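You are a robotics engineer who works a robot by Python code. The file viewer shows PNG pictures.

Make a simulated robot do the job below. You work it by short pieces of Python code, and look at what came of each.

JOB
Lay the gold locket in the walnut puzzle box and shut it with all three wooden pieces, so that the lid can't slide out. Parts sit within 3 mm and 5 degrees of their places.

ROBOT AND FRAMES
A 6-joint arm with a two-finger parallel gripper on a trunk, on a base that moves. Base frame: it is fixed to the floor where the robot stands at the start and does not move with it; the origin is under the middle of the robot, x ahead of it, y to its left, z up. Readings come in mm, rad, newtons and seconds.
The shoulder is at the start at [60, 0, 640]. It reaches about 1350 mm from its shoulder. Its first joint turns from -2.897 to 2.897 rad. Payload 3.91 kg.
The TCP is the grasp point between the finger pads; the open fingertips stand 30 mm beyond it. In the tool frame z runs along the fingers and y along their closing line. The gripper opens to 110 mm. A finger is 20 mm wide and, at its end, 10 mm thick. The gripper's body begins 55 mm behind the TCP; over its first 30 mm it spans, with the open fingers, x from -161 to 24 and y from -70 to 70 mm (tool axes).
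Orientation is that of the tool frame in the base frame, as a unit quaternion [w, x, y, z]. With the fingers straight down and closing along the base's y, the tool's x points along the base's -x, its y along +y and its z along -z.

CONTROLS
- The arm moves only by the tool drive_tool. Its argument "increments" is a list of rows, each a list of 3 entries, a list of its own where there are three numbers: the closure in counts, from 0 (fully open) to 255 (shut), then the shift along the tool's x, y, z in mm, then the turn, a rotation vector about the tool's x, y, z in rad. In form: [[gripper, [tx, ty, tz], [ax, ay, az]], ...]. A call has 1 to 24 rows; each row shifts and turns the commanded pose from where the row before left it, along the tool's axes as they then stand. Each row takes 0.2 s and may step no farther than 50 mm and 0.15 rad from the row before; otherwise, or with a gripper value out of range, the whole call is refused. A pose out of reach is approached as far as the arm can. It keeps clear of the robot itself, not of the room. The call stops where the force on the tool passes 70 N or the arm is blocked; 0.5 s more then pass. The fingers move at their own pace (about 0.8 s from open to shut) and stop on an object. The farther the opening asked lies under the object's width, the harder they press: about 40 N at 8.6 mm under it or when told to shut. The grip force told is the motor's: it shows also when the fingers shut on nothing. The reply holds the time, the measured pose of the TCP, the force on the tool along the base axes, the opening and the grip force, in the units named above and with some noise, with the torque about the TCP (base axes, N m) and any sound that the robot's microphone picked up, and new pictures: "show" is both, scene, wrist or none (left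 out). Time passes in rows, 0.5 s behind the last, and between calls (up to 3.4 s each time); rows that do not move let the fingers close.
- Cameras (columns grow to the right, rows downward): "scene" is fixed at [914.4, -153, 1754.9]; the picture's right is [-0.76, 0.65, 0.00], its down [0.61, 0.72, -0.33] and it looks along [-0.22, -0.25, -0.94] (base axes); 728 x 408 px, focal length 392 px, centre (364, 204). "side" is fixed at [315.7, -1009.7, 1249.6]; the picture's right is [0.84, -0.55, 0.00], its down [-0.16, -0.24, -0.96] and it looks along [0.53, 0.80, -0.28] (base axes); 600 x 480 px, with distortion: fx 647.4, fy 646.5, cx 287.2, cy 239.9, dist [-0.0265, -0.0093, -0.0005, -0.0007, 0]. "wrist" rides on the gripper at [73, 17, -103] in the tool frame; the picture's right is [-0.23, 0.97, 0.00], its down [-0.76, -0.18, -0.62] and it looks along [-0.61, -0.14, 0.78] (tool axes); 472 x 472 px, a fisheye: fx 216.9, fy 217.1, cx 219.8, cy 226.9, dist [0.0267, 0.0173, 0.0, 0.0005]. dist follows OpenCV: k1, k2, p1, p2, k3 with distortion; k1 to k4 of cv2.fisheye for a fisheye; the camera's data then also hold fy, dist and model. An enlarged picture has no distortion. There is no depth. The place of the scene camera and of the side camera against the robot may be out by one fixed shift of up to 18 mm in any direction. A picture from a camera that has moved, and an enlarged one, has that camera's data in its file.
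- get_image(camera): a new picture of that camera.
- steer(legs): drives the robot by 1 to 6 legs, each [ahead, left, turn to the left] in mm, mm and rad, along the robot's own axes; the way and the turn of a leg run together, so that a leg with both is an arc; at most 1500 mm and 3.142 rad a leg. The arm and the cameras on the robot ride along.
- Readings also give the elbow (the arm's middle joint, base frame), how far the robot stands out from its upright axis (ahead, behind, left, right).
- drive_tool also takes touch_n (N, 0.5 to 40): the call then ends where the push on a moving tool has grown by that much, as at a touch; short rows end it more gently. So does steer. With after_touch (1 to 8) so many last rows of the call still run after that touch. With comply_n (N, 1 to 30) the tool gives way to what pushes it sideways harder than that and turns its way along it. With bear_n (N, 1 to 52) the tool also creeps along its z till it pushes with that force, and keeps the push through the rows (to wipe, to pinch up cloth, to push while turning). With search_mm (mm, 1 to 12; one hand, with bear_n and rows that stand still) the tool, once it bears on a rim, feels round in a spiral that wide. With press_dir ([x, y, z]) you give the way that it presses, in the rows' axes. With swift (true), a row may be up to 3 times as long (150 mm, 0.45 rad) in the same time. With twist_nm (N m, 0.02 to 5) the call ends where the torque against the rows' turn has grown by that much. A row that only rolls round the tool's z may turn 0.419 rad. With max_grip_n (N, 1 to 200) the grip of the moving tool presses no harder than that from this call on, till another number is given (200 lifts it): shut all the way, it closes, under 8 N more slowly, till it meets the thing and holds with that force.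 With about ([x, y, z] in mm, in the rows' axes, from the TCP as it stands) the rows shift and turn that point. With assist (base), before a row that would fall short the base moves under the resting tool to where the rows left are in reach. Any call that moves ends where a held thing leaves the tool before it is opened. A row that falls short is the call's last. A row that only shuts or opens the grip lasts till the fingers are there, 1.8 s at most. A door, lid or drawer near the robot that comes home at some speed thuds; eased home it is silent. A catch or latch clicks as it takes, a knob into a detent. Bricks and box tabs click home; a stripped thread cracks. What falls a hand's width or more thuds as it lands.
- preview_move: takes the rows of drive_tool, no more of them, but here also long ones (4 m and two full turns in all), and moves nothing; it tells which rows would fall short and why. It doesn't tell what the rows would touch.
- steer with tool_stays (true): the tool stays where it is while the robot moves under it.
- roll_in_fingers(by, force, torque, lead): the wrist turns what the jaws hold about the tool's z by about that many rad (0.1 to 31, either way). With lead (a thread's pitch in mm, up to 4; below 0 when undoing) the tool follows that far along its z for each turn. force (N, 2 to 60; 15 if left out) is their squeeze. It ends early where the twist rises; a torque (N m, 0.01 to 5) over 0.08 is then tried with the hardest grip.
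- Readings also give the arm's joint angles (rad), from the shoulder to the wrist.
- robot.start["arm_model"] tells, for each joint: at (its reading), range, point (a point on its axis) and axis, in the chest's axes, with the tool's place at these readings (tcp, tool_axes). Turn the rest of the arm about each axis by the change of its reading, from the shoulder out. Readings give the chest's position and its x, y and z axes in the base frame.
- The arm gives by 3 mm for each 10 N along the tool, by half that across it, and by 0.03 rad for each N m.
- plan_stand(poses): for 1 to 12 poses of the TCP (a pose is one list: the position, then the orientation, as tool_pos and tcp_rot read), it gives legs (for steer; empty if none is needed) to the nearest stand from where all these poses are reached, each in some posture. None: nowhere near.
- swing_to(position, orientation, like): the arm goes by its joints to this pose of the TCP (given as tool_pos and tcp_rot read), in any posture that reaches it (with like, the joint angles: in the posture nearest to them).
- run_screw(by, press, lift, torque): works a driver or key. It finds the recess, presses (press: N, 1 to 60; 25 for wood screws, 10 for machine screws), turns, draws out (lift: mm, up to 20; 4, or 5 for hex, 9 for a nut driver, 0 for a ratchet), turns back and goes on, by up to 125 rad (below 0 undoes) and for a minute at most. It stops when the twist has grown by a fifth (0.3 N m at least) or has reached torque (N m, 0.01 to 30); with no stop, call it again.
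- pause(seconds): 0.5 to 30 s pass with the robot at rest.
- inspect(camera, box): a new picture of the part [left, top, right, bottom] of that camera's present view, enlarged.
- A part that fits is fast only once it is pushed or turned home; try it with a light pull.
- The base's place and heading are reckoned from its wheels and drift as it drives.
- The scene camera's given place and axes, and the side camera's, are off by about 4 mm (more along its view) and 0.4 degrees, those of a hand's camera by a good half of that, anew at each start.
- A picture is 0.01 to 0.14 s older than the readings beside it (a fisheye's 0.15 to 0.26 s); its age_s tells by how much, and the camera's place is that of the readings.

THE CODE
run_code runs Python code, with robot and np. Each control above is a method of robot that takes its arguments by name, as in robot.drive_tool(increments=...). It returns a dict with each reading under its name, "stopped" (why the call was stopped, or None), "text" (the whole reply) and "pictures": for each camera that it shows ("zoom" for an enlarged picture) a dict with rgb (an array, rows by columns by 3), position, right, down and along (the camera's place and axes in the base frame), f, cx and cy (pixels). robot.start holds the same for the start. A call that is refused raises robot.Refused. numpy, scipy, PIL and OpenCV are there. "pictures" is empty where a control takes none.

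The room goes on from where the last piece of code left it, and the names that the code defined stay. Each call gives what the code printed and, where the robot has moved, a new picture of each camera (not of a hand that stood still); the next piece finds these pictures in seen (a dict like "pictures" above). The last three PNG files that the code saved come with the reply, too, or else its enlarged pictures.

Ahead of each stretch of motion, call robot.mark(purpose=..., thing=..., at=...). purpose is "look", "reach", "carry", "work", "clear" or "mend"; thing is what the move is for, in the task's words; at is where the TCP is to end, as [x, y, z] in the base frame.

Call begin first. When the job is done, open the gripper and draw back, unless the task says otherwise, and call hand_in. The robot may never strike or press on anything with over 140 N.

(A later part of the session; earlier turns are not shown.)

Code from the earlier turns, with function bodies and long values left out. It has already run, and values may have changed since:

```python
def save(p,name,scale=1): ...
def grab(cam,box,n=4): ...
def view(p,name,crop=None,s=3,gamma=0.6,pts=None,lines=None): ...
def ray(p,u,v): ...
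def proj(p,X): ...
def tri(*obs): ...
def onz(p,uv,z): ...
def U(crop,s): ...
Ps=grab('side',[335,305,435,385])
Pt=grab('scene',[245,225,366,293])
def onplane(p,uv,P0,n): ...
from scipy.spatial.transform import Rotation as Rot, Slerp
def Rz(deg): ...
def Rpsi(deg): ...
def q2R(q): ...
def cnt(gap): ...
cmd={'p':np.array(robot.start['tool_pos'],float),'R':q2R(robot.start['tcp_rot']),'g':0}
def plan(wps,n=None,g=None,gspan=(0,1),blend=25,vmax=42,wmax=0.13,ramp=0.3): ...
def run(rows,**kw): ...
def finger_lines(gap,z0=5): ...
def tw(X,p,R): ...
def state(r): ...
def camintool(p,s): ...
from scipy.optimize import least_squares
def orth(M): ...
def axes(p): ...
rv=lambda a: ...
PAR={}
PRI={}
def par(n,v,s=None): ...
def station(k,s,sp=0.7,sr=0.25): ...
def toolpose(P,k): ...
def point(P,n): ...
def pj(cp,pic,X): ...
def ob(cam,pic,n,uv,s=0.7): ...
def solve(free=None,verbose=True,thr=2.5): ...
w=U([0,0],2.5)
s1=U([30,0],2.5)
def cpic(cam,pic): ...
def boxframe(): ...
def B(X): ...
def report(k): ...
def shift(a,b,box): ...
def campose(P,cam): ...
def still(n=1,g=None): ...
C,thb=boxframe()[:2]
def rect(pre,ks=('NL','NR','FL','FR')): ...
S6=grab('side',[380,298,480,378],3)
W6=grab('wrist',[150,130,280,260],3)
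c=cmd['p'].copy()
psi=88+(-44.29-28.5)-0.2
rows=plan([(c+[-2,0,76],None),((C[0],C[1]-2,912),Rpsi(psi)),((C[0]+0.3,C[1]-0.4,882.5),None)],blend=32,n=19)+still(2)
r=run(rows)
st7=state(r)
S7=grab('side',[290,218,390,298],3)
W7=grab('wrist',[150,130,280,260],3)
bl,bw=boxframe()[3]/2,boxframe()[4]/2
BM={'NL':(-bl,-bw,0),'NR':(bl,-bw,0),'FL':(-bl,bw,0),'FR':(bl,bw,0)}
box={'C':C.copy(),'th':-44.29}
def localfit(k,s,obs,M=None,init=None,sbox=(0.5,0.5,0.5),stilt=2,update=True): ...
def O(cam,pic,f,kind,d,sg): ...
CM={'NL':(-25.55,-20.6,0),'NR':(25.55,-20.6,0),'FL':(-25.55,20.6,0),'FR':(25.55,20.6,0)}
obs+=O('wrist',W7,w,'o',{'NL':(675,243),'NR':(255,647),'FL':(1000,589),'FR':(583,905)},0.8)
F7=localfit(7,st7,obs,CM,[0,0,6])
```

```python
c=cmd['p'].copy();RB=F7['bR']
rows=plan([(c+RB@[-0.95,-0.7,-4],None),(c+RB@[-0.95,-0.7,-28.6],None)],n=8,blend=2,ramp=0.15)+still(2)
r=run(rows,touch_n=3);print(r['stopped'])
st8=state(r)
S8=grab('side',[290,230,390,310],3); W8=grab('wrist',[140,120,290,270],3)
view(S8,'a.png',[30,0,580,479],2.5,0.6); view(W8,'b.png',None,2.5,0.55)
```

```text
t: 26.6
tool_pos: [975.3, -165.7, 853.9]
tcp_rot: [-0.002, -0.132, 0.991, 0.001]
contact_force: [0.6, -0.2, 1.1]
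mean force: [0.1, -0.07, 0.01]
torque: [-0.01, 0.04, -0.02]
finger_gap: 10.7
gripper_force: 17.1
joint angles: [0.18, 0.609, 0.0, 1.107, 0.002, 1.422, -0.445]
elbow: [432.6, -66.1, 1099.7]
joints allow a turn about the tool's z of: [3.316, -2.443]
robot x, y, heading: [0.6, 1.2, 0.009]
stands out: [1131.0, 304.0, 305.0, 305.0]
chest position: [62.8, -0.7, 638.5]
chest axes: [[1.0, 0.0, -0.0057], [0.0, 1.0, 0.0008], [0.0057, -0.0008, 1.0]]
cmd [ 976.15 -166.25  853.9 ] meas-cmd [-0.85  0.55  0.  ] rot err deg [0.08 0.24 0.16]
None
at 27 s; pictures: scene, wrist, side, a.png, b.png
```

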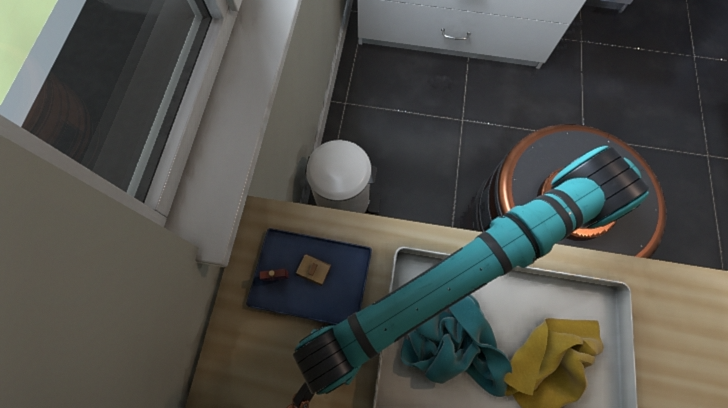

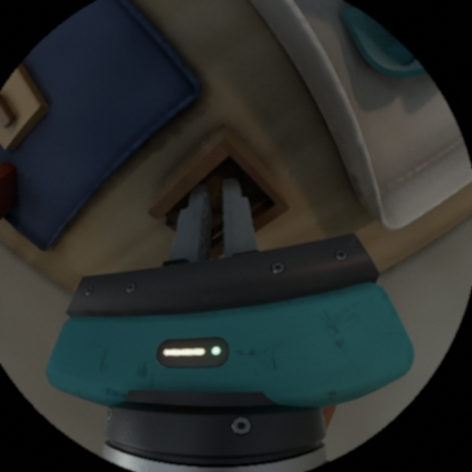

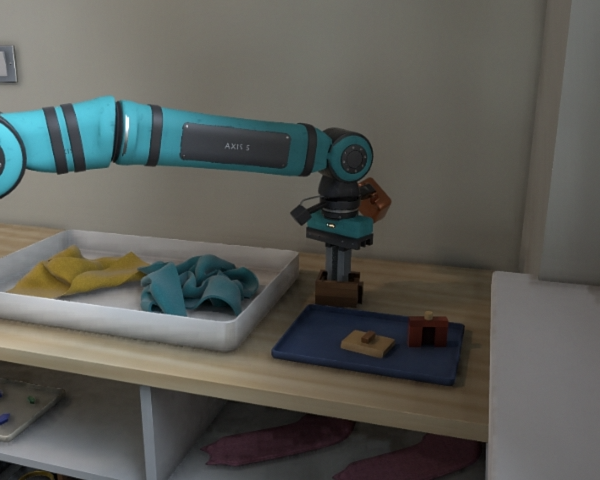

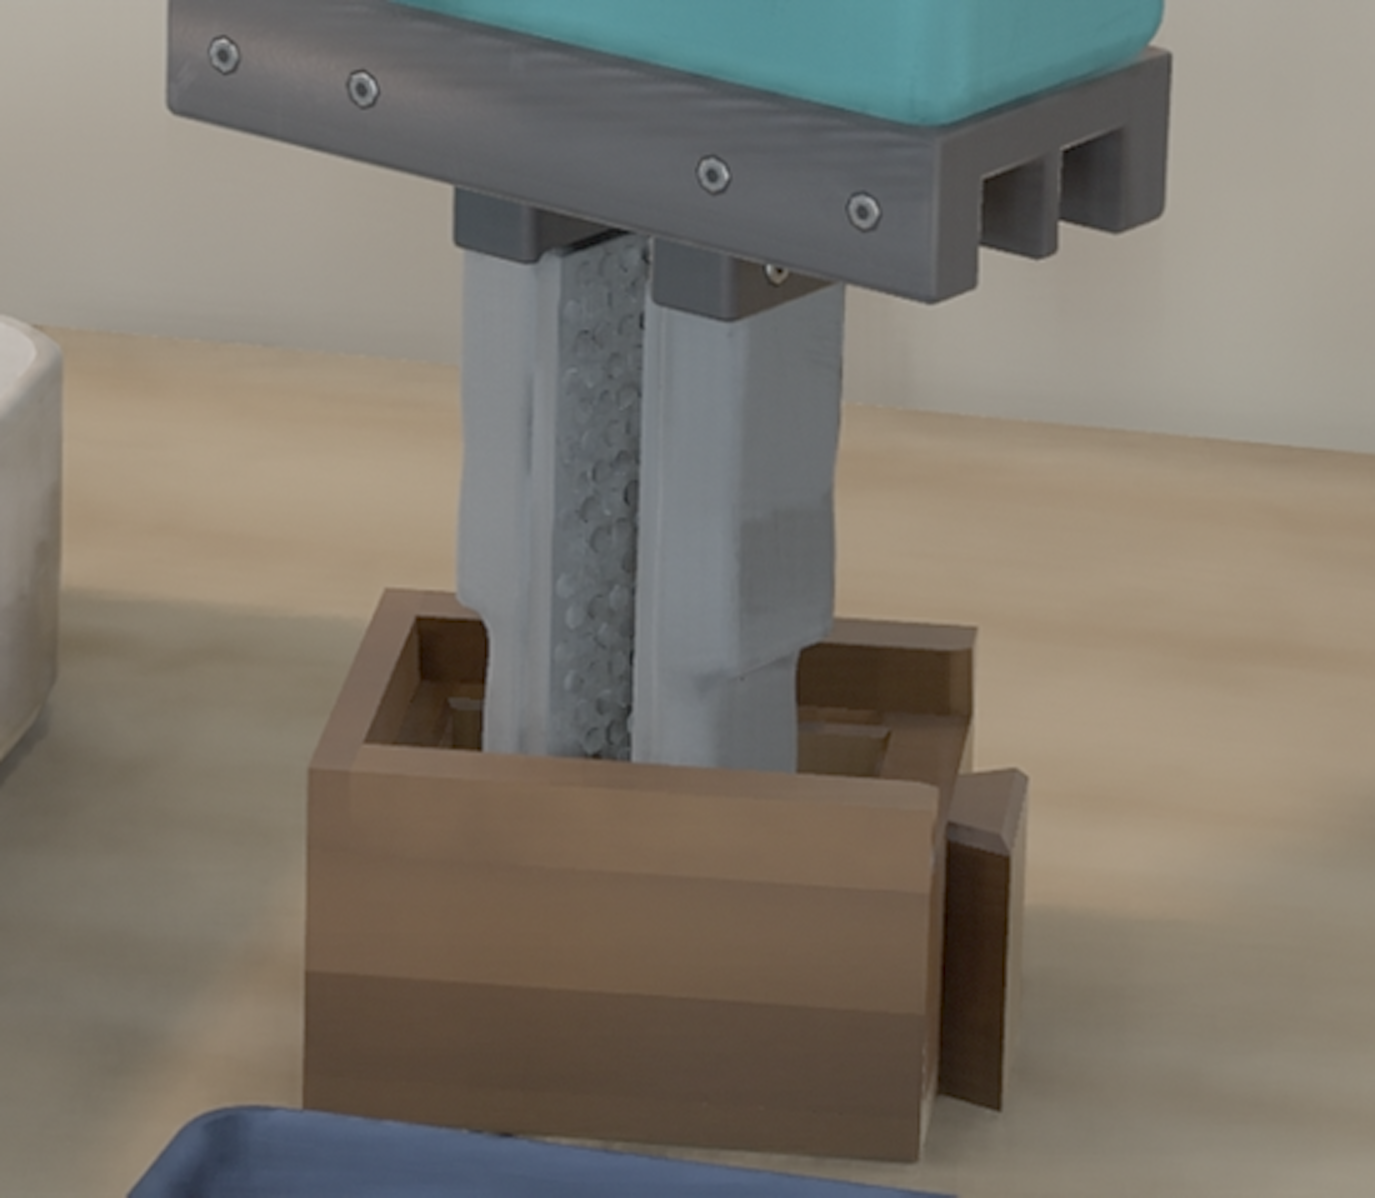

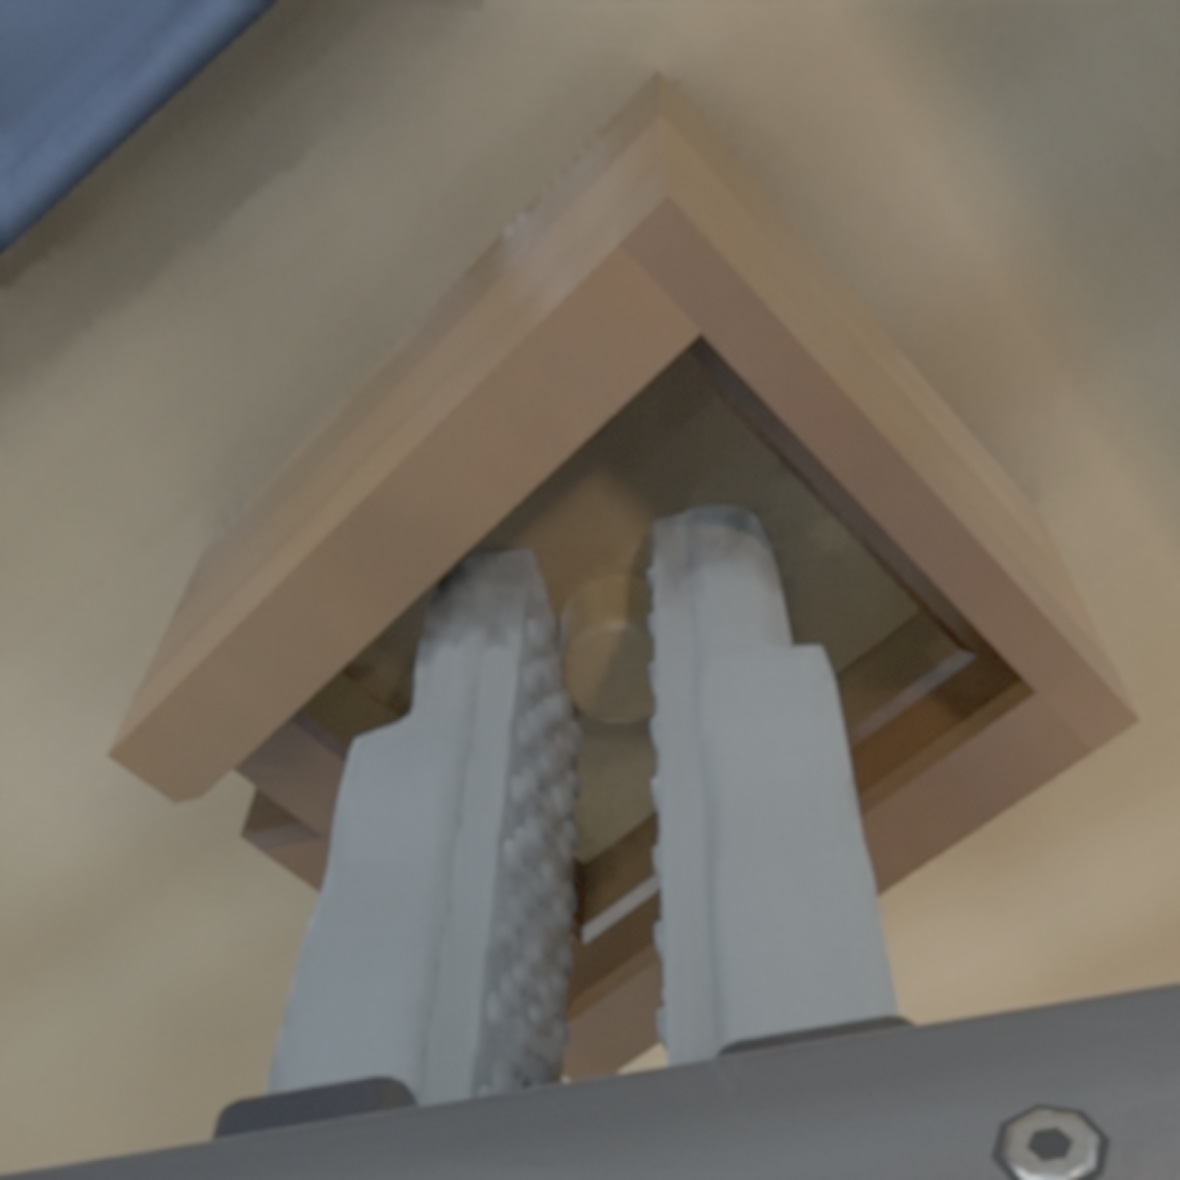

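```python
obs=O('side',S8,s1,'s',{2:(224.5,54.5),1:(363,89),-1:(713,174.5),-2:(863.5,212)},0.4)
obs+=O('side',S8,s1,'b',{'NL':(308,768),'NR':(933,811),'FL':(385,589),'FR':(977,627)},0.6)
obs+=O('wrist',W8,w,'b',{'NL':(668,197),'NR':(108,754),'FL':(1139,718),'iNL':(701,334),'iFL':(1034,689),'tenN':(240,835),'bNL':(657,72)},0.8)
F8=localfit(8,st8,obs)
def resync(r,off=np.zeros(3)):
    cmd['p']=np.array(r['tool_pos'],float)-off
r=run([[255,[0,0,0.6],[0,0,0]] for _ in range(4)]+still(2),touch_n=2.5);print(r['stopped'])
```

```text
cost 3.629373606323994 tool d [ 0.27 -1.11  0.65  0.    0.1  -0.02] box d [-0.01  0.07  0.08] 
part in box [0. 0. 0.] [30. 30. 30.] rot [0. 0. 0.] [ 2.  2. 10.]
tip in box [ -0.76  -1.56 -19.57] true-cmd (box axes) [-0.03 -0.8   0.65] part in tool [-1.63  0.21 10.42]
t: 27.9
tool_pos: [975.4, -165.7, 853.6]
tcp_rot: [-0.002, -0.132, 0.991, 0.001]
contact_force: [-0.2, 0.8, 1.5]
torque: [-0.02, -0.03, 0.03]
finger_gap: 10.7
gripper_force: 17.1
joint angles: [0.18, 0.611, 0.0, 1.107, 0.0, 1.421, -0.445]
elbow: [431.4, -66.6, 1094.9]
joints allow a turn about the tool's z of: [3.316, -2.443]
robot x, y, heading: [0.6, 1.2, 0.009]
stands out: [1131.0, 304.0, 305.0, 305.0]
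chest position: [62.7, -0.7, 638.5]
chest axes: [[1.0, 0.0, -0.0055], [0.0, 1.0, 0.0008], [0.0055, -0.0008, 1.0]]
stopped in row 4: the force on the tool changed by as much as was asked; the commanded pose now lies on the row's line, as far along as the tool got
cmd [ 976.15 -166.25  851.5 ] meas-cmd [-0.75  0.55  2.1 ] rot err deg [0.08 0.24 0.16]
stopped in row 4: the force on the tool changed by as much as was asked; the commanded pose now lies on the row's line, as far along as the tool got
at 28 s; pictures: scene, wrist, side
```

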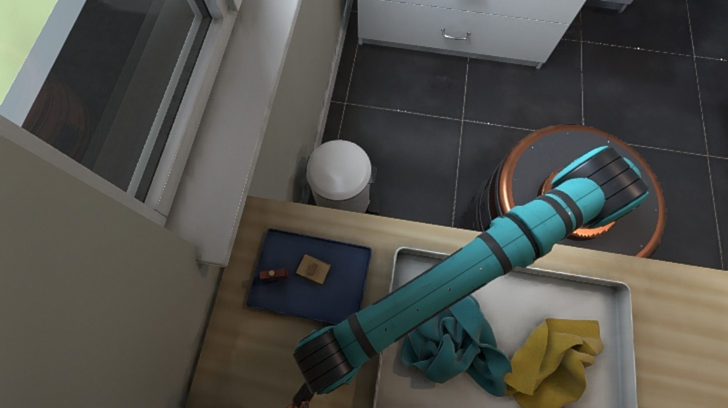

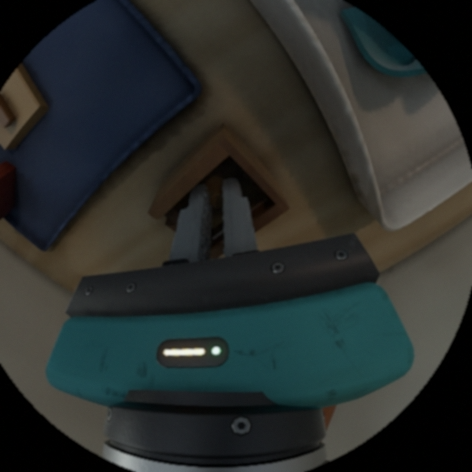

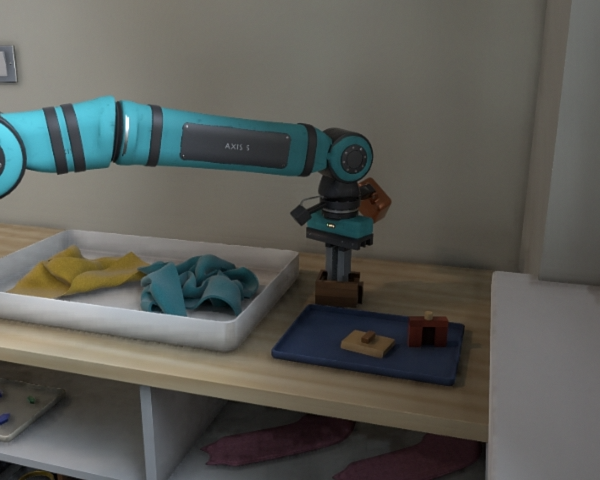

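```python
cmd['p'][2]=853.2
robot.mark(purpose='clear',thing='inner wooden cover',at=[976,-166,890])
r=run(still(1,cnt(16)))
lc,la,lb=rect('l_t')[:3];lth=-63.55;c=cmd['p'].copy()
robot.mark(purpose='reach',thing='sliding lid',at=[float(lc[0]),float(lc[1]),845.5])
rows=plan([(c+[0,0,24],None),(c+[0,0,48],None),((lc[0]+0.8,lc[1],895),Rpsi(lth+90)),((lc[0]+0.8,lc[1]-0.3,858),None)],g=cnt(24),gspan=(0.4,0.45),blend=25,n=14)
rows+=still(2,rows[-1][0])
r=run(rows)
st9=state(r)
S9=grab('side',[320,270,430,362],3); W9=grab('wrist',[140,120,290,270],3);Bt3=grab('scene',[290,325,380,390])
view(S9,'a.png',[30,0,580,479],2.5,0.6); view(W9,'b.png',None,2.5,0.6);view(Bt3,'c.png',[210,60,500,320],4)
```

```text
t: 28.5
tool_pos: [976.8, -166.8, 853.5]
tcp_rot: [-0.003, -0.132, 0.991, 0.001]
contact_force: [0.2, 0.1, 1.0]
mean force: [-0.12, 0.33, 1.14]
torque: [-0.01, 0.04, -0.01]
finger_gap: 15.8
gripper_force: 0.0
joint angles: [0.18, 0.611, 0.0, 1.107, 0.002, 1.422, -0.445]
elbow: [432.9, -69.0, 1098.0]
joints allow a turn about the tool's z of: [3.316, -2.443]
robot x, y, heading: [0.6, 1.2, 0.009]
stands out: [1131.0, 304.0, 305.0, 305.0]
chest position: [62.9, -0.8, 638.5]
chest axes: [[1.0, 0.0, -0.0057], [0.0, 1.0, 0.0009], [0.0057, -0.0009, 1.0]]
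cmd [ 976.15 -166.25  853.2 ] meas-cmd [ 0.65 -0.55  0.3 ] rot err deg [0.07 0.36 0.16]
t: 31.8
tool_pos: [896.9, -345.5, 857.9]
tcp_rot: [0.0, -0.228, 0.974, 0.002]
contact_force: [-0.2, -1.0, 0.4]
mean force: [0.08, -0.11, 0.32]
torque: [0.02, -0.03, -0.02]
finger_gap: 24.0
gripper_force: 0.0
joint angles: [0.393, 0.56, 0.0, 1.183, 0.003, 1.396, -0.855]
elbow: [389.5, -137.0, 1116.8]
joints allow a turn about the tool's z of: [3.84, -2.094]
robot x, y, heading: [0.6, 1.2, 0.009]
stands out: [1040.0, 304.0, 305.0, 407.0]
chest position: [63.3, -1.3, 638.7]
chest axes: [[1.0, -0.0001, -0.0052], [0.0001, 1.0, 0.0018], [0.0052, -0.0018, 1.0]]
cmd [ 897.21 -345.06  858.  ] meas-cmd [-0.31 -0.44 -0.1 ] rot err deg [ 0.22  0.05 -0.1 ]
at 32 s; pictures: scene, wrist, side, a.png, b.png, c.png
```

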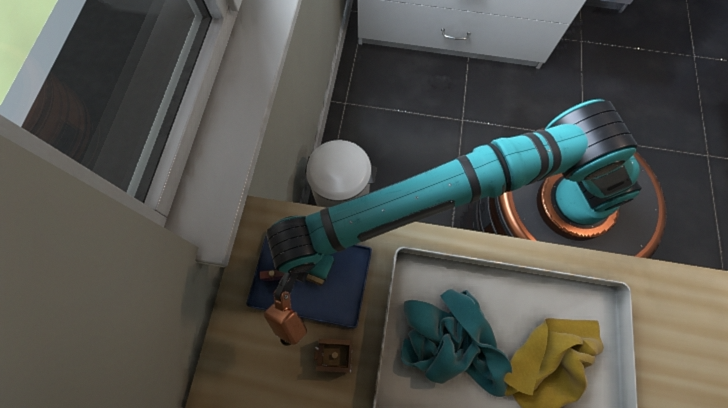

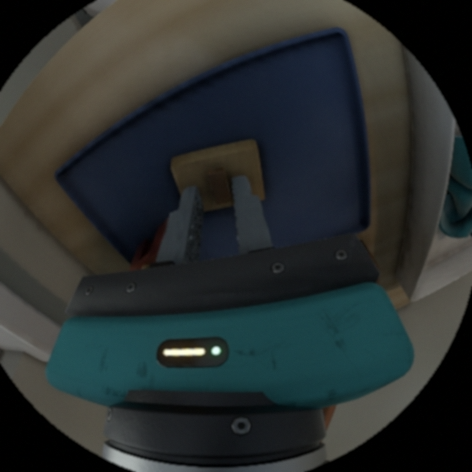

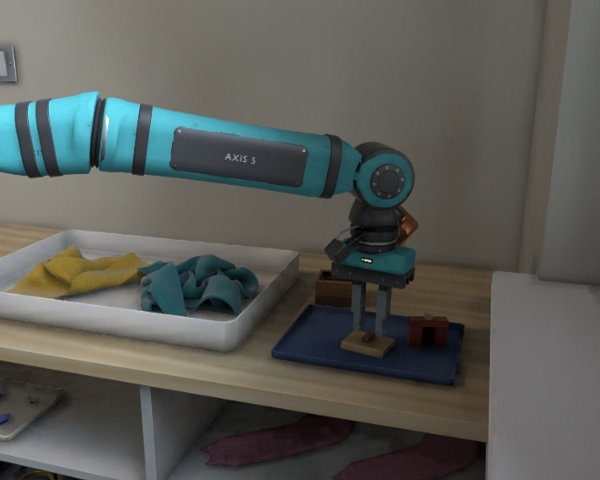

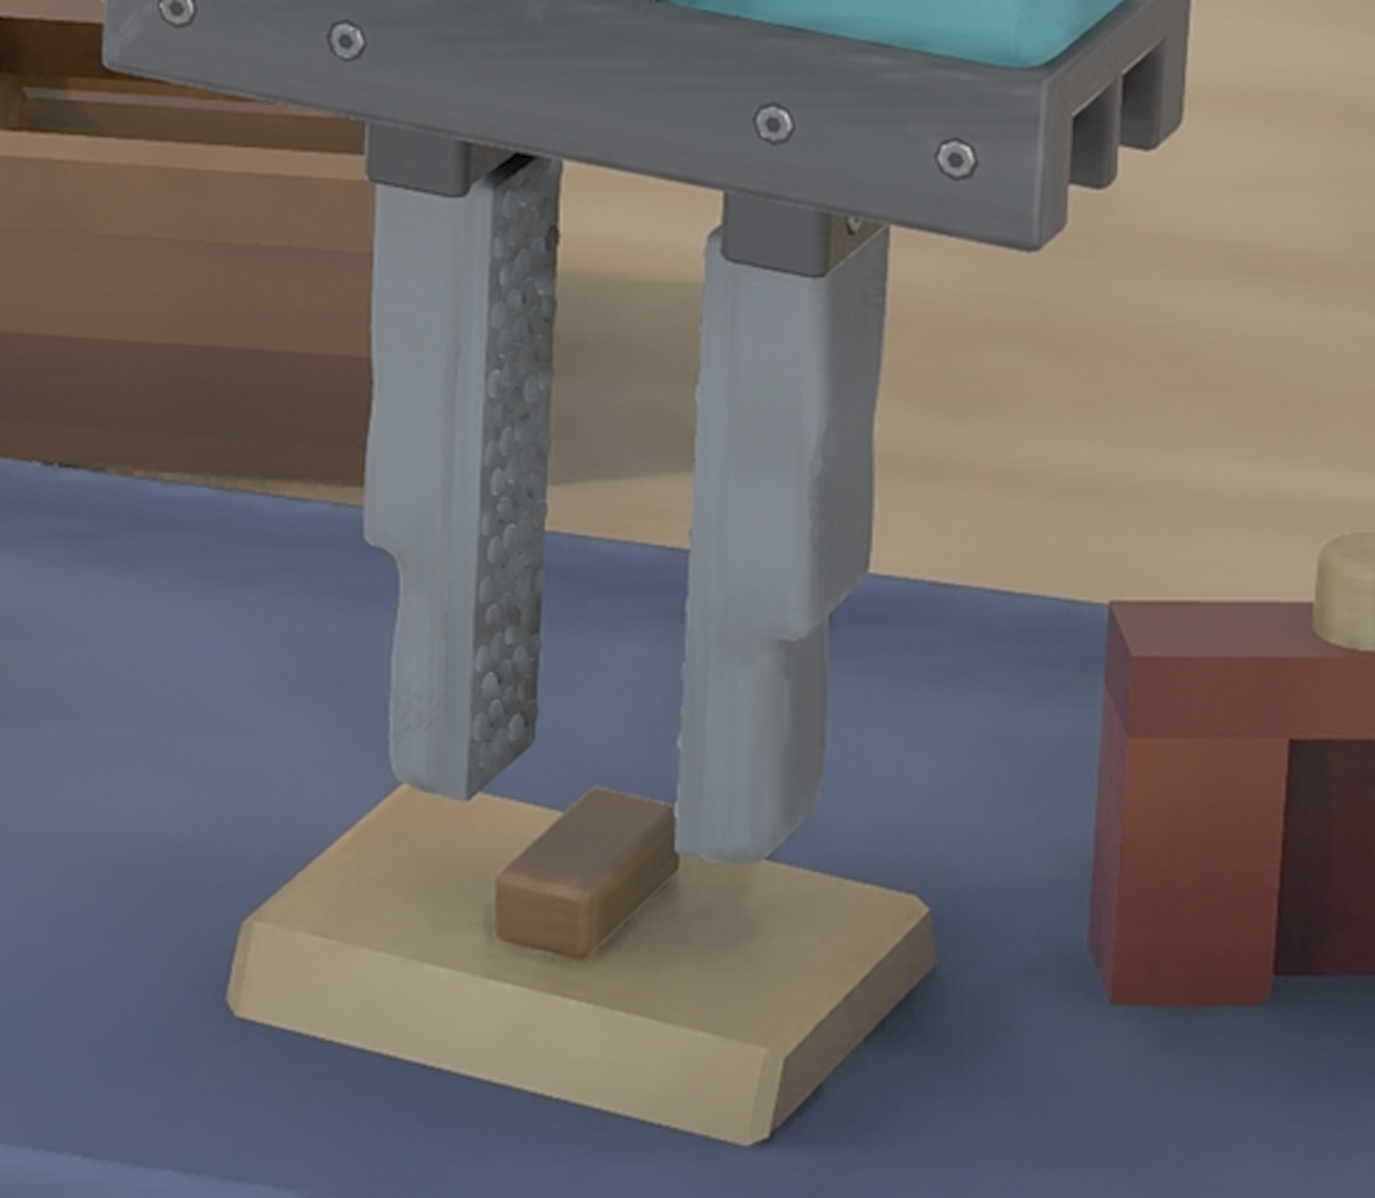

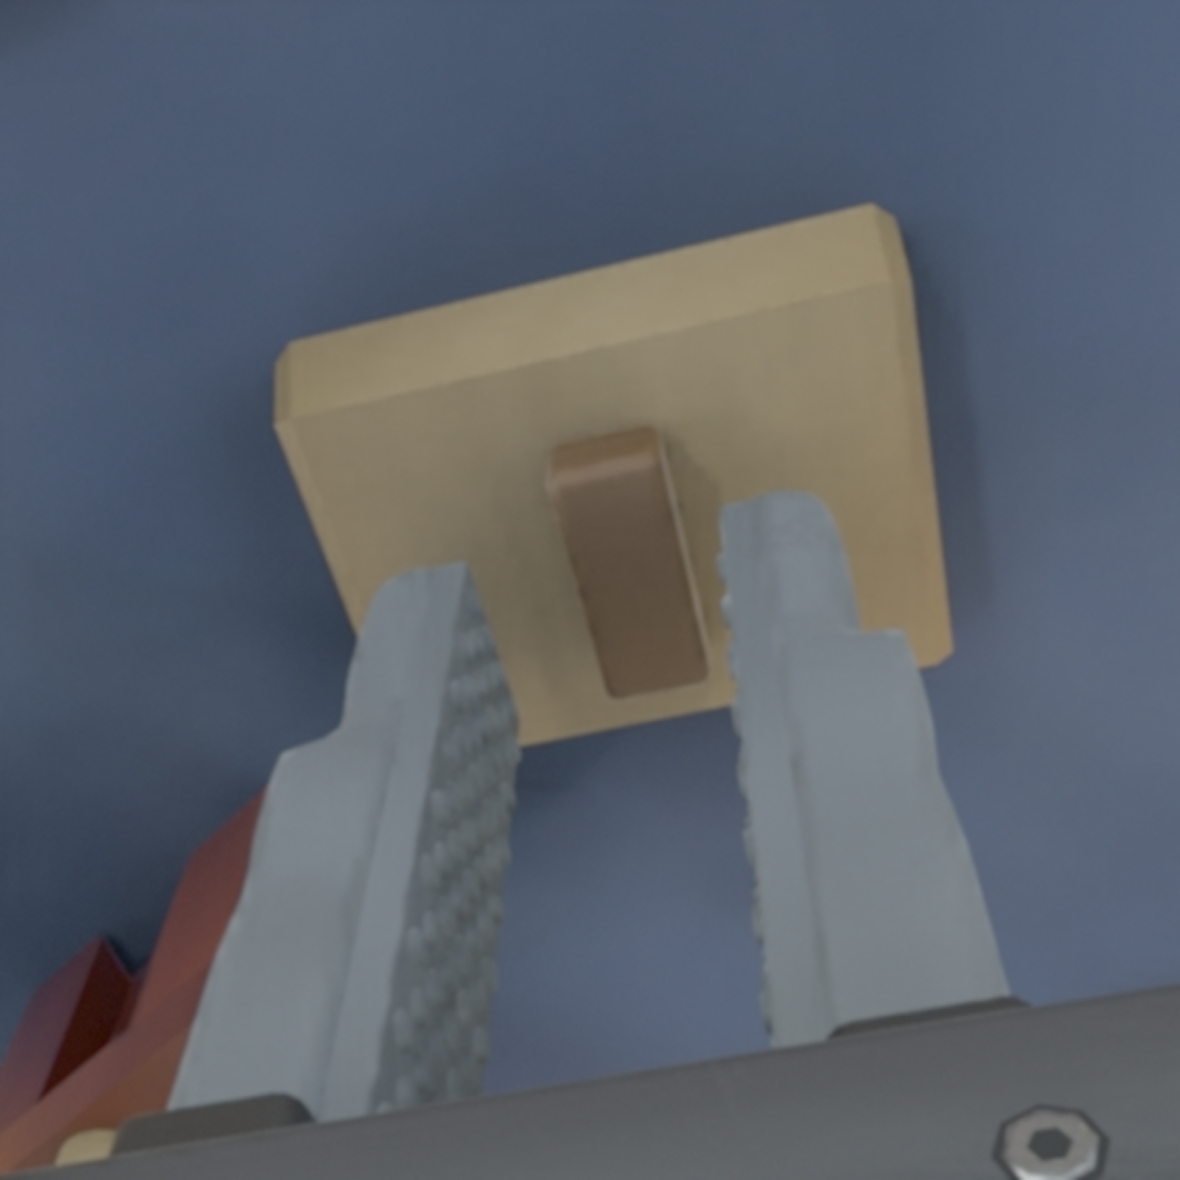

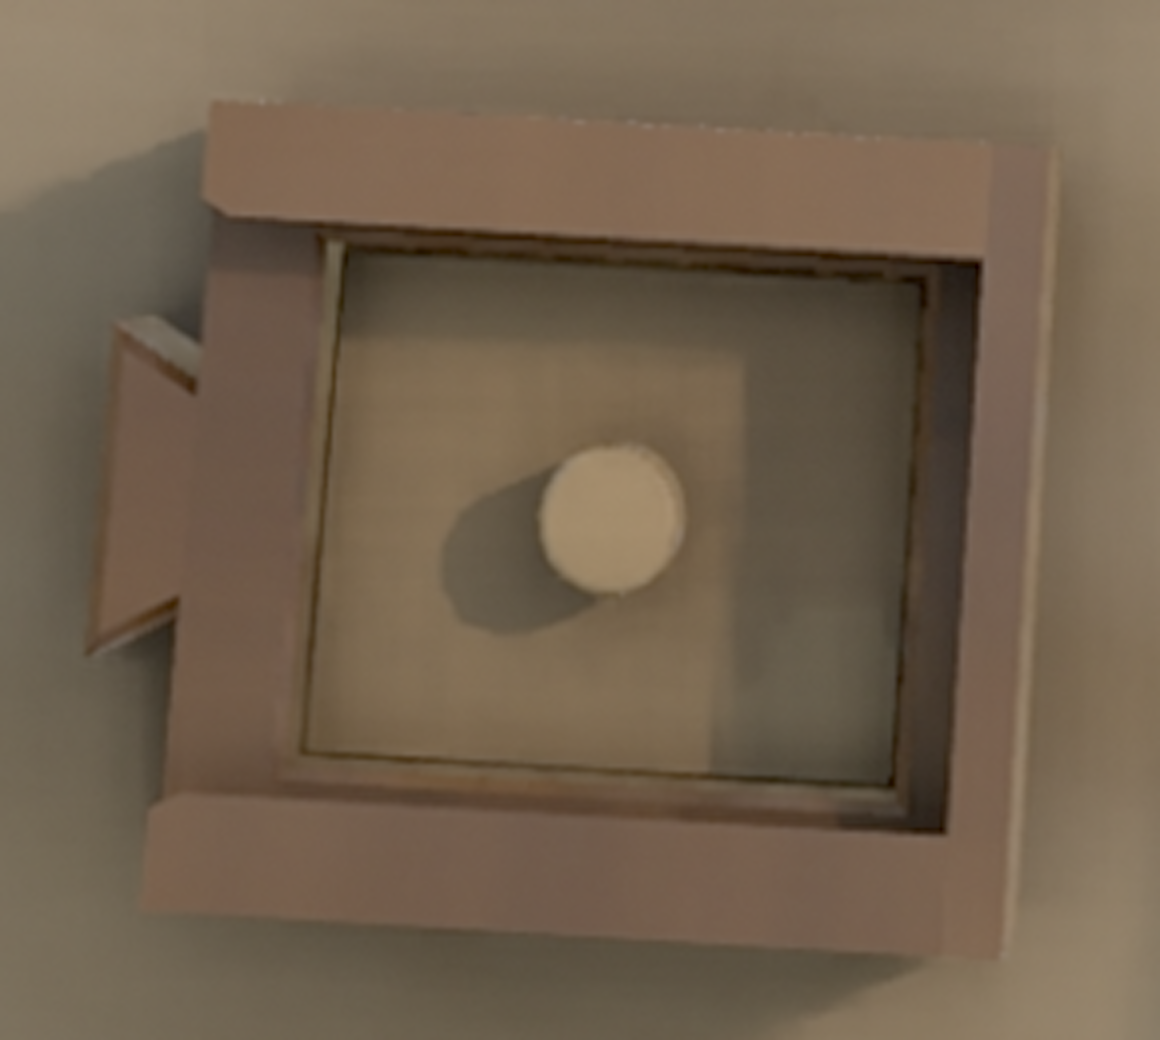

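```python
for k in(7,8): PAR.pop('st%d'%k,None);PRI.pop('st%d'%k,None)
station(9,st9,0.8)
for j,q in {2:(177,7.5),1:(347,40.5),-1:(774,124),-2:(957,159.5)}.items(): ob('side',S9,('screw',9,1,j),s1(*q),0.4)
ob('side',S9,('pad',9,1,1),s1(468,801),1);ob('side',S9,('pad',9,-1,1),s1(535,743),1);ob('side',S9,('pad',9,1,-1),s1(675,852),1)
ob(9,W9,('pad',9,1,-1),w(467,560),1.5);ob(9,W9,('pad',9,1,1),w(720,505),1.5)
for n,q in {'l_bNL':(873,203),'l_bNR':(290,342),'l_tNL':(891,280),'l_tNR':(290,421),'l_tFL':(936,664)}.items(): ob(9,W9,n,w(*q),1.0)
SD=solve();print(boxframe());print(rect('l_t'))
p,R,g=toolpose(PAR,9);lc=rect('l_t')[0];print('lid top - tip',lc-(p+R@[0,0,30]),'tool yaw',np.degrees(np.arctan2(-R[1,1],-R[0,1])),'tilt',np.degrees(Rot.from_matrix(R@cmd['R'].T).as_rotvec()))
# parametric lid model
ul=U([20,120],4);ult=U([290,160],5)
lobs=[('side',Ps,ul,{'tNL':(108,372),'tNR':(1050,608),'tFR':(1318,326),'tFL':(412,114),'bNL':(76,552),'bNR':(1015,792),'eNR':(1084,630),'fNR':(1057,773),'eFR':(1349,354),'fFR':(1364,455),'fNL':(54,519),'eNL':(85,381)}),
('scene',Pt,ult,{'tNL':(1085,424),'tNR':(352,116),'tFR':(116,647),'tFL':(846,961),'bNL':(1115,393),'bNR':(402,93),'bFL':(835,1031),'fNL':(1133,420),'eFL':(872,962),'eFR':(95,631)}),
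(9,W9,w,{'bNL':(873,203),'bNR':(290,342),'tNL':(891,280),'tNR':(290,421),'tFL':(936,664),'eFL':(953,650),'eNR':(274,425),'fNR':(275,361),'fNL':(895,215)})]
def lidpt(n,m):
    sx=1 if n[2]=='R' else -1;sy=1 if n[1]=='F' else -1
    a,wt,wb,t,ae,we,ze,wf,zf=m
    return np.array({'t':(sx*a,sy*wt,0),'b':(sx*a,sy*wb,-t),'e':(sx*ae,sy*we,-ze),'f':(sx*ae,sy*wf,-zf)}[n[0]])
def res(x):
    return np.concatenate([pj(campose(PAR,cam),pic,x[:3]+Rz(x[3])@lidpt(n,x[4:]))-f(*q) for cam,pic,f,d in lobs for n,q in d.items()])
so=least_squares(res,np.r_[lc,-63.5,31.3,22.4,27,9.9,33,22,1,25.5,9],loss='soft_l1');print(so.x,np.sqrt(np.mean(so.fun**2)))
lm=so.x[4:];LM={a+b+c_:lidpt(a+b+c_,lm) for a in'tbef' for b in'NF' for c_ in'LR'};lidpose=so.x[:4]
```

```text
cost 61.55592362243371 n 442 182
  big side ('pad', 5, 1, 1) [-3.12 -0.88]
(array([ 977.04, -165.88,  843.98]), np.float64(-44.29074656584155), np.float64(-44.32383763132355), np.float64(72.0184616182017), np.float64(63.85979522573887))
(array([ 896.35, -344.47,  814.3 ]), np.float64(-63.662450487703396), np.float64(-63.47235868799656), np.float64(62.56010942519011), np.float64(45.03202651641591))
lid top - tip [ -0.83   1.67 -14.11] tool yaw -63.53335699966152 tilt [0.35 0.1  0.02]
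[ 896.33 -344.45  814.29  -63.71   31.38   22.5    27.02   10.31   33.44
   21.89    1.21   25.53    9.36] 0.5131162700391706
at 32 s; pictures: none, as the robot has not moved
```

```python
c=cmd['p'].copy()
rows=plan([(c+[-0.85,1.65,-13.1],Rpsi(26.35))],n=4,g=cnt(19))
rows+=still(1,rows[-1][0])+still(1,255)
r=run(rows,max_grip_n=18)
st10=state(r)
S10=grab('side',[320,277,430,365],3); W10=grab('wrist',[140,120,290,270],3)
view(S10,'a.png',[30,0,580,479],2.5,0.6); view(W10,'b.png',None,2.5,0.6)
```

```text
t: 33.6
tool_pos: [896.1, -343.6, 846.2]
tcp_rot: [0.001, -0.228, 0.974, 0.001]
contact_force: [0.1, -0.3, -0.3]
mean force: [0.28, -0.42, -0.1]
torque: [-0.01, 0.01, 0.0]
finger_gap: 11.1
gripper_force: 15.8
joint angles: [0.391, 0.557, 0.0, 1.211, 0.002, 1.368, -0.852]
elbow: [389.4, -133.9, 1116.8]
joints allow a turn about the tool's z of: [3.84, -2.094]
robot x, y, heading: [0.6, 1.2, 0.009]
stands out: [1039.0, 304.0, 305.0, 405.0]
chest position: [63.4, -1.3, 638.7]
chest axes: [[1.0, 0.0, -0.0053], [0.0, 1.0, 0.0018], [0.0053, -0.0018, 1.0]]
cmd [ 896.36 -343.41  844.9 ] meas-cmd [-0.26 -0.19  1.3 ] rot err deg [ 0.14 -0.09 -0.  ]
at 34 s; pictures: scene, wrist, side, a.png, b.png
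```

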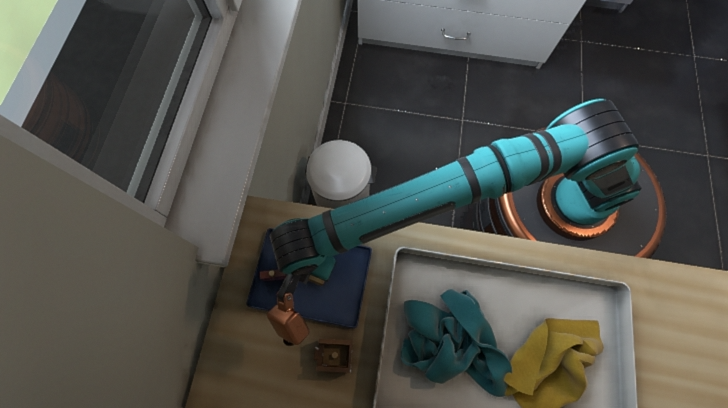

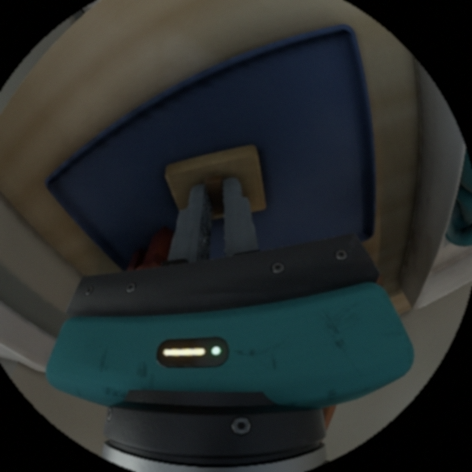

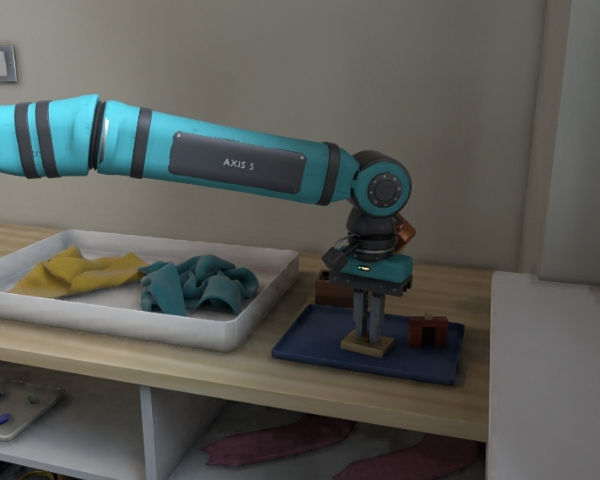

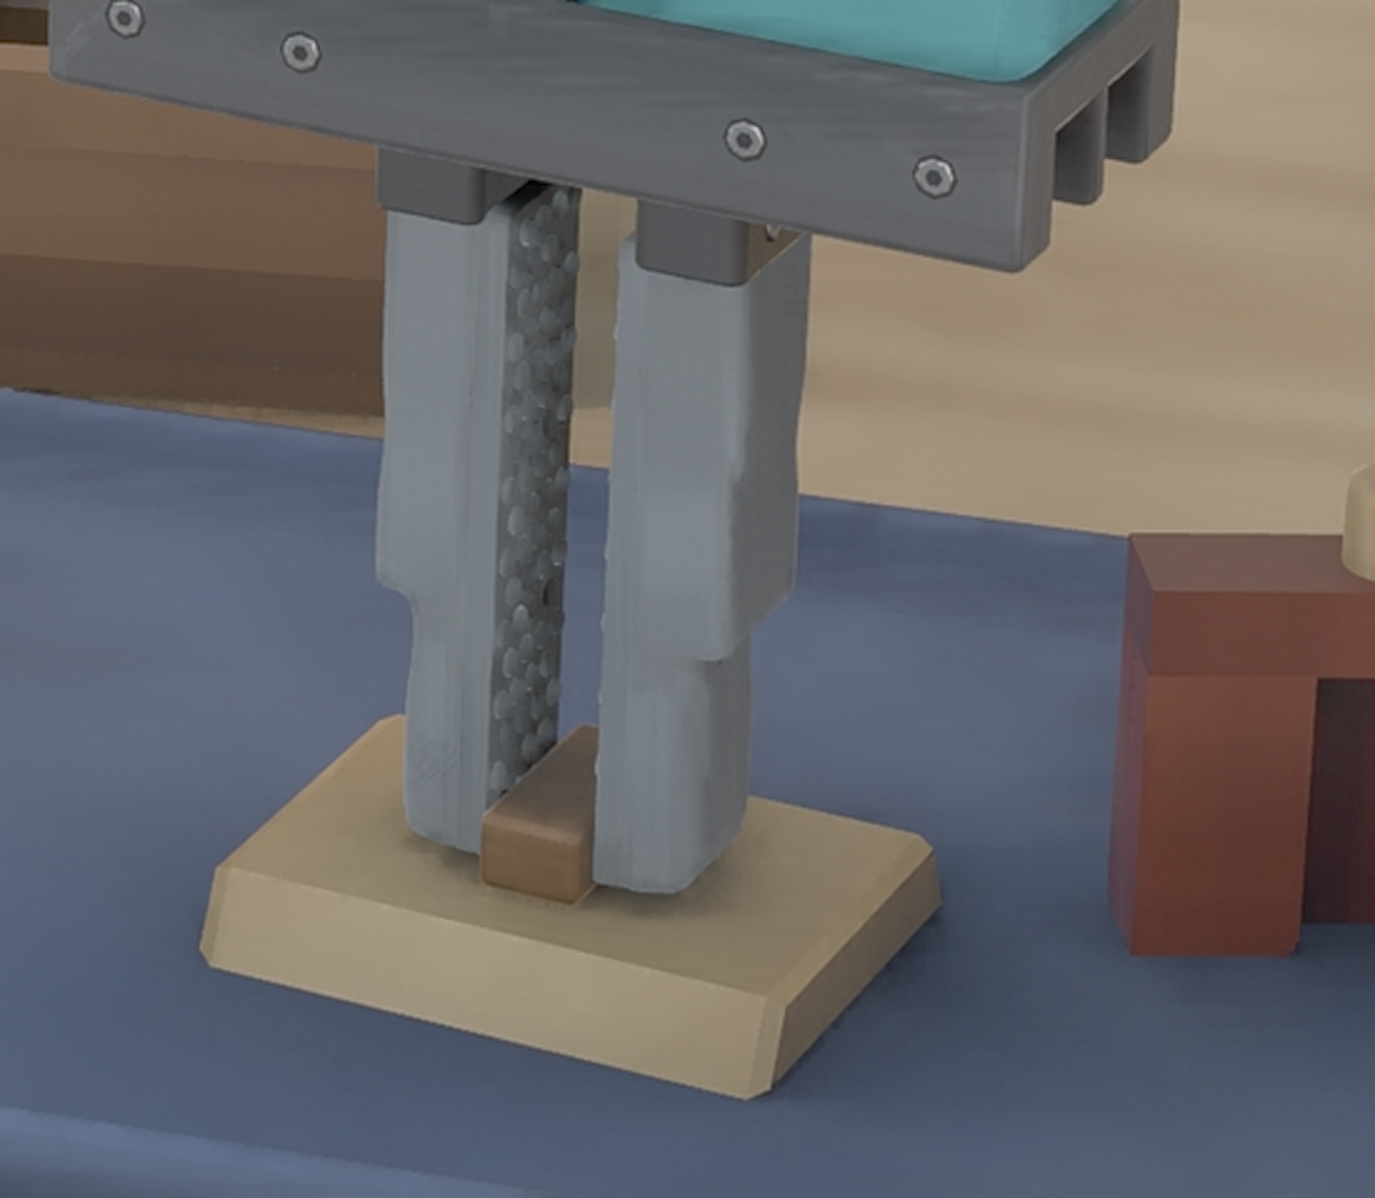

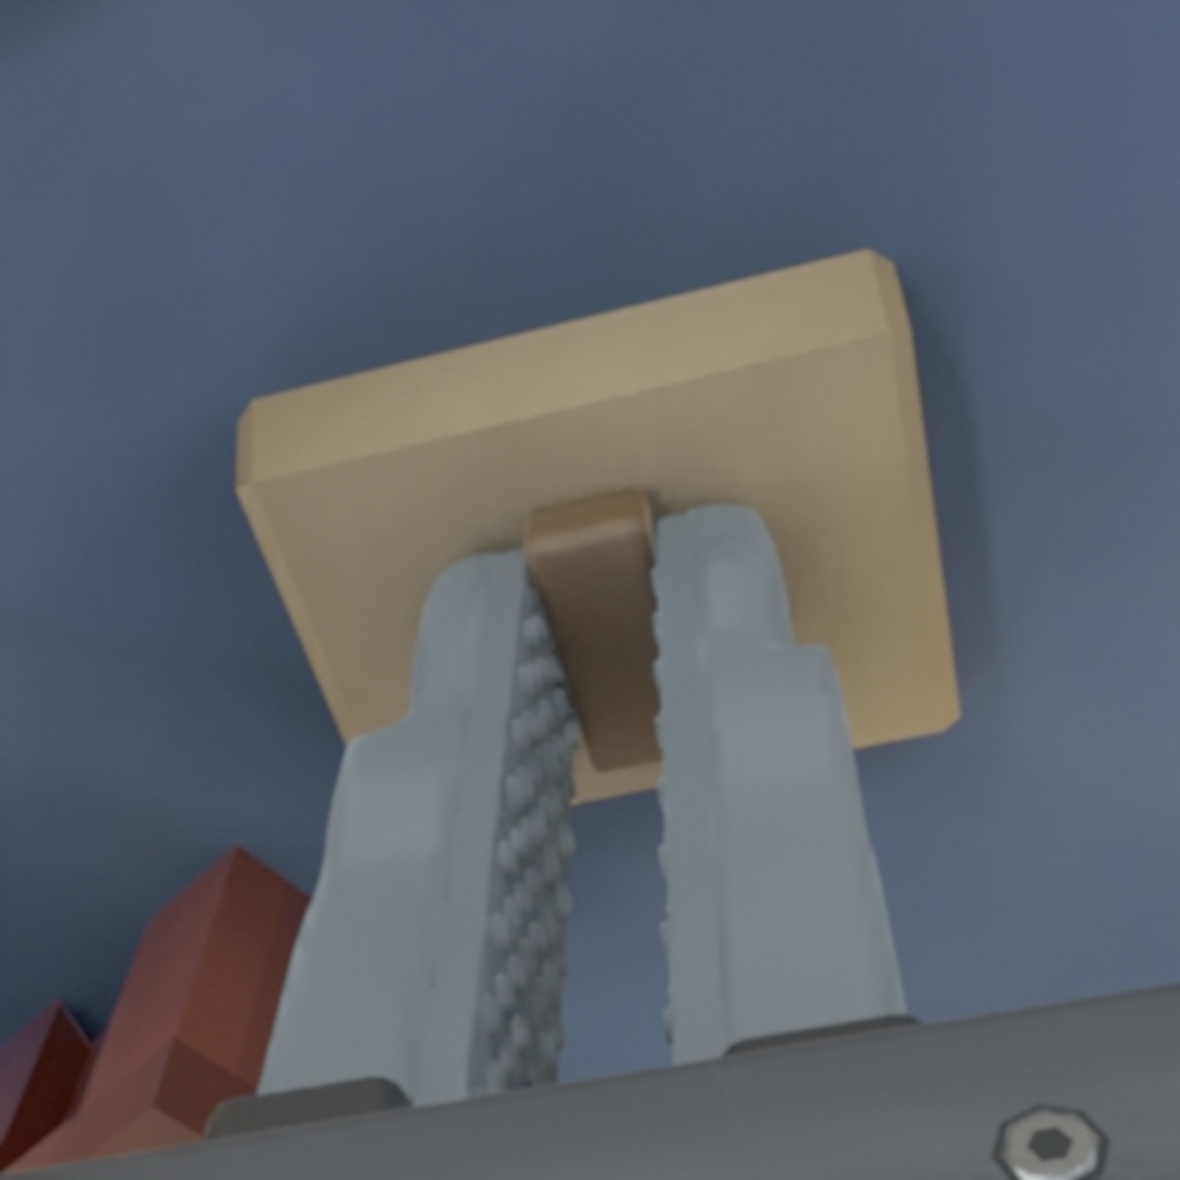

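```python
C=boxframe()[0];box['C']=C+[0,-0.15,0];box['th']=-44.25;RB=Rz(box['th'])
c=cmd['p'].copy();tgt=box['C']+RB@[80.5,0.3,0];tgt[2]=875.6
end=box['C']+RB@[2.6,0,31.5]
robot.mark(purpose='carry',thing='sliding lid',at=[float(x) for x in tgt])
psi=26.35+63.7+box['th']-0.1
rows=plan([(c+[0,2,52],None),(tgt+[0,0,22],Rpsi(psi)),(tgt,None)],blend=35,n=14)+still(2)
r=run(rows)
st11=state(r)
S11=grab('side',[308,222,418,310],3); W11=grab('wrist',[150,115,290,255],3); W11b=grab('wrist',[240,100,380,240],3)
view(S11,'a.png',[30,0,580,479],2.5,0.6); view(W11,'b.png',None,2.5,0.6); view(W11b,'c.png',None,2.5,0.55)
```

```text
t: 37.0
tool_pos: [1035.8, -221.2, 877.1]
tcp_rot: [-0.002, -0.387, 0.922, -0.001]
contact_force: [0.3, 0.1, -0.5]
mean force: [0.32, -0.81, -0.72]
torque: [0.01, -0.01, 0.0]
finger_gap: 11.1
gripper_force: 16.4
joint angles: [0.222, 0.773, 0.0, 0.778, -0.003, 1.587, -1.016]
elbow: [496.3, -98.1, 1033.9]
joints allow a turn about the tool's z of: [4.014, -1.92]
robot x, y, heading: [0.6, 1.2, 0.009]
stands out: [1145.0, 304.0, 305.0, 305.0]
chest position: [63.4, -0.4, 639.3]
chest axes: [[1.0, 0.0001, -0.0063], [-0.0001, 1.0, 0.0012], [0.0063, -0.0012, 1.0]]
cmd [1034.91 -221.98  875.6 ] meas-cmd [0.89 0.78 1.5 ] rot err deg [-0.19  0.17 -0.16]
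at 37 s; pictures: scene, wrist, side, a.png, b.png, c.png
```

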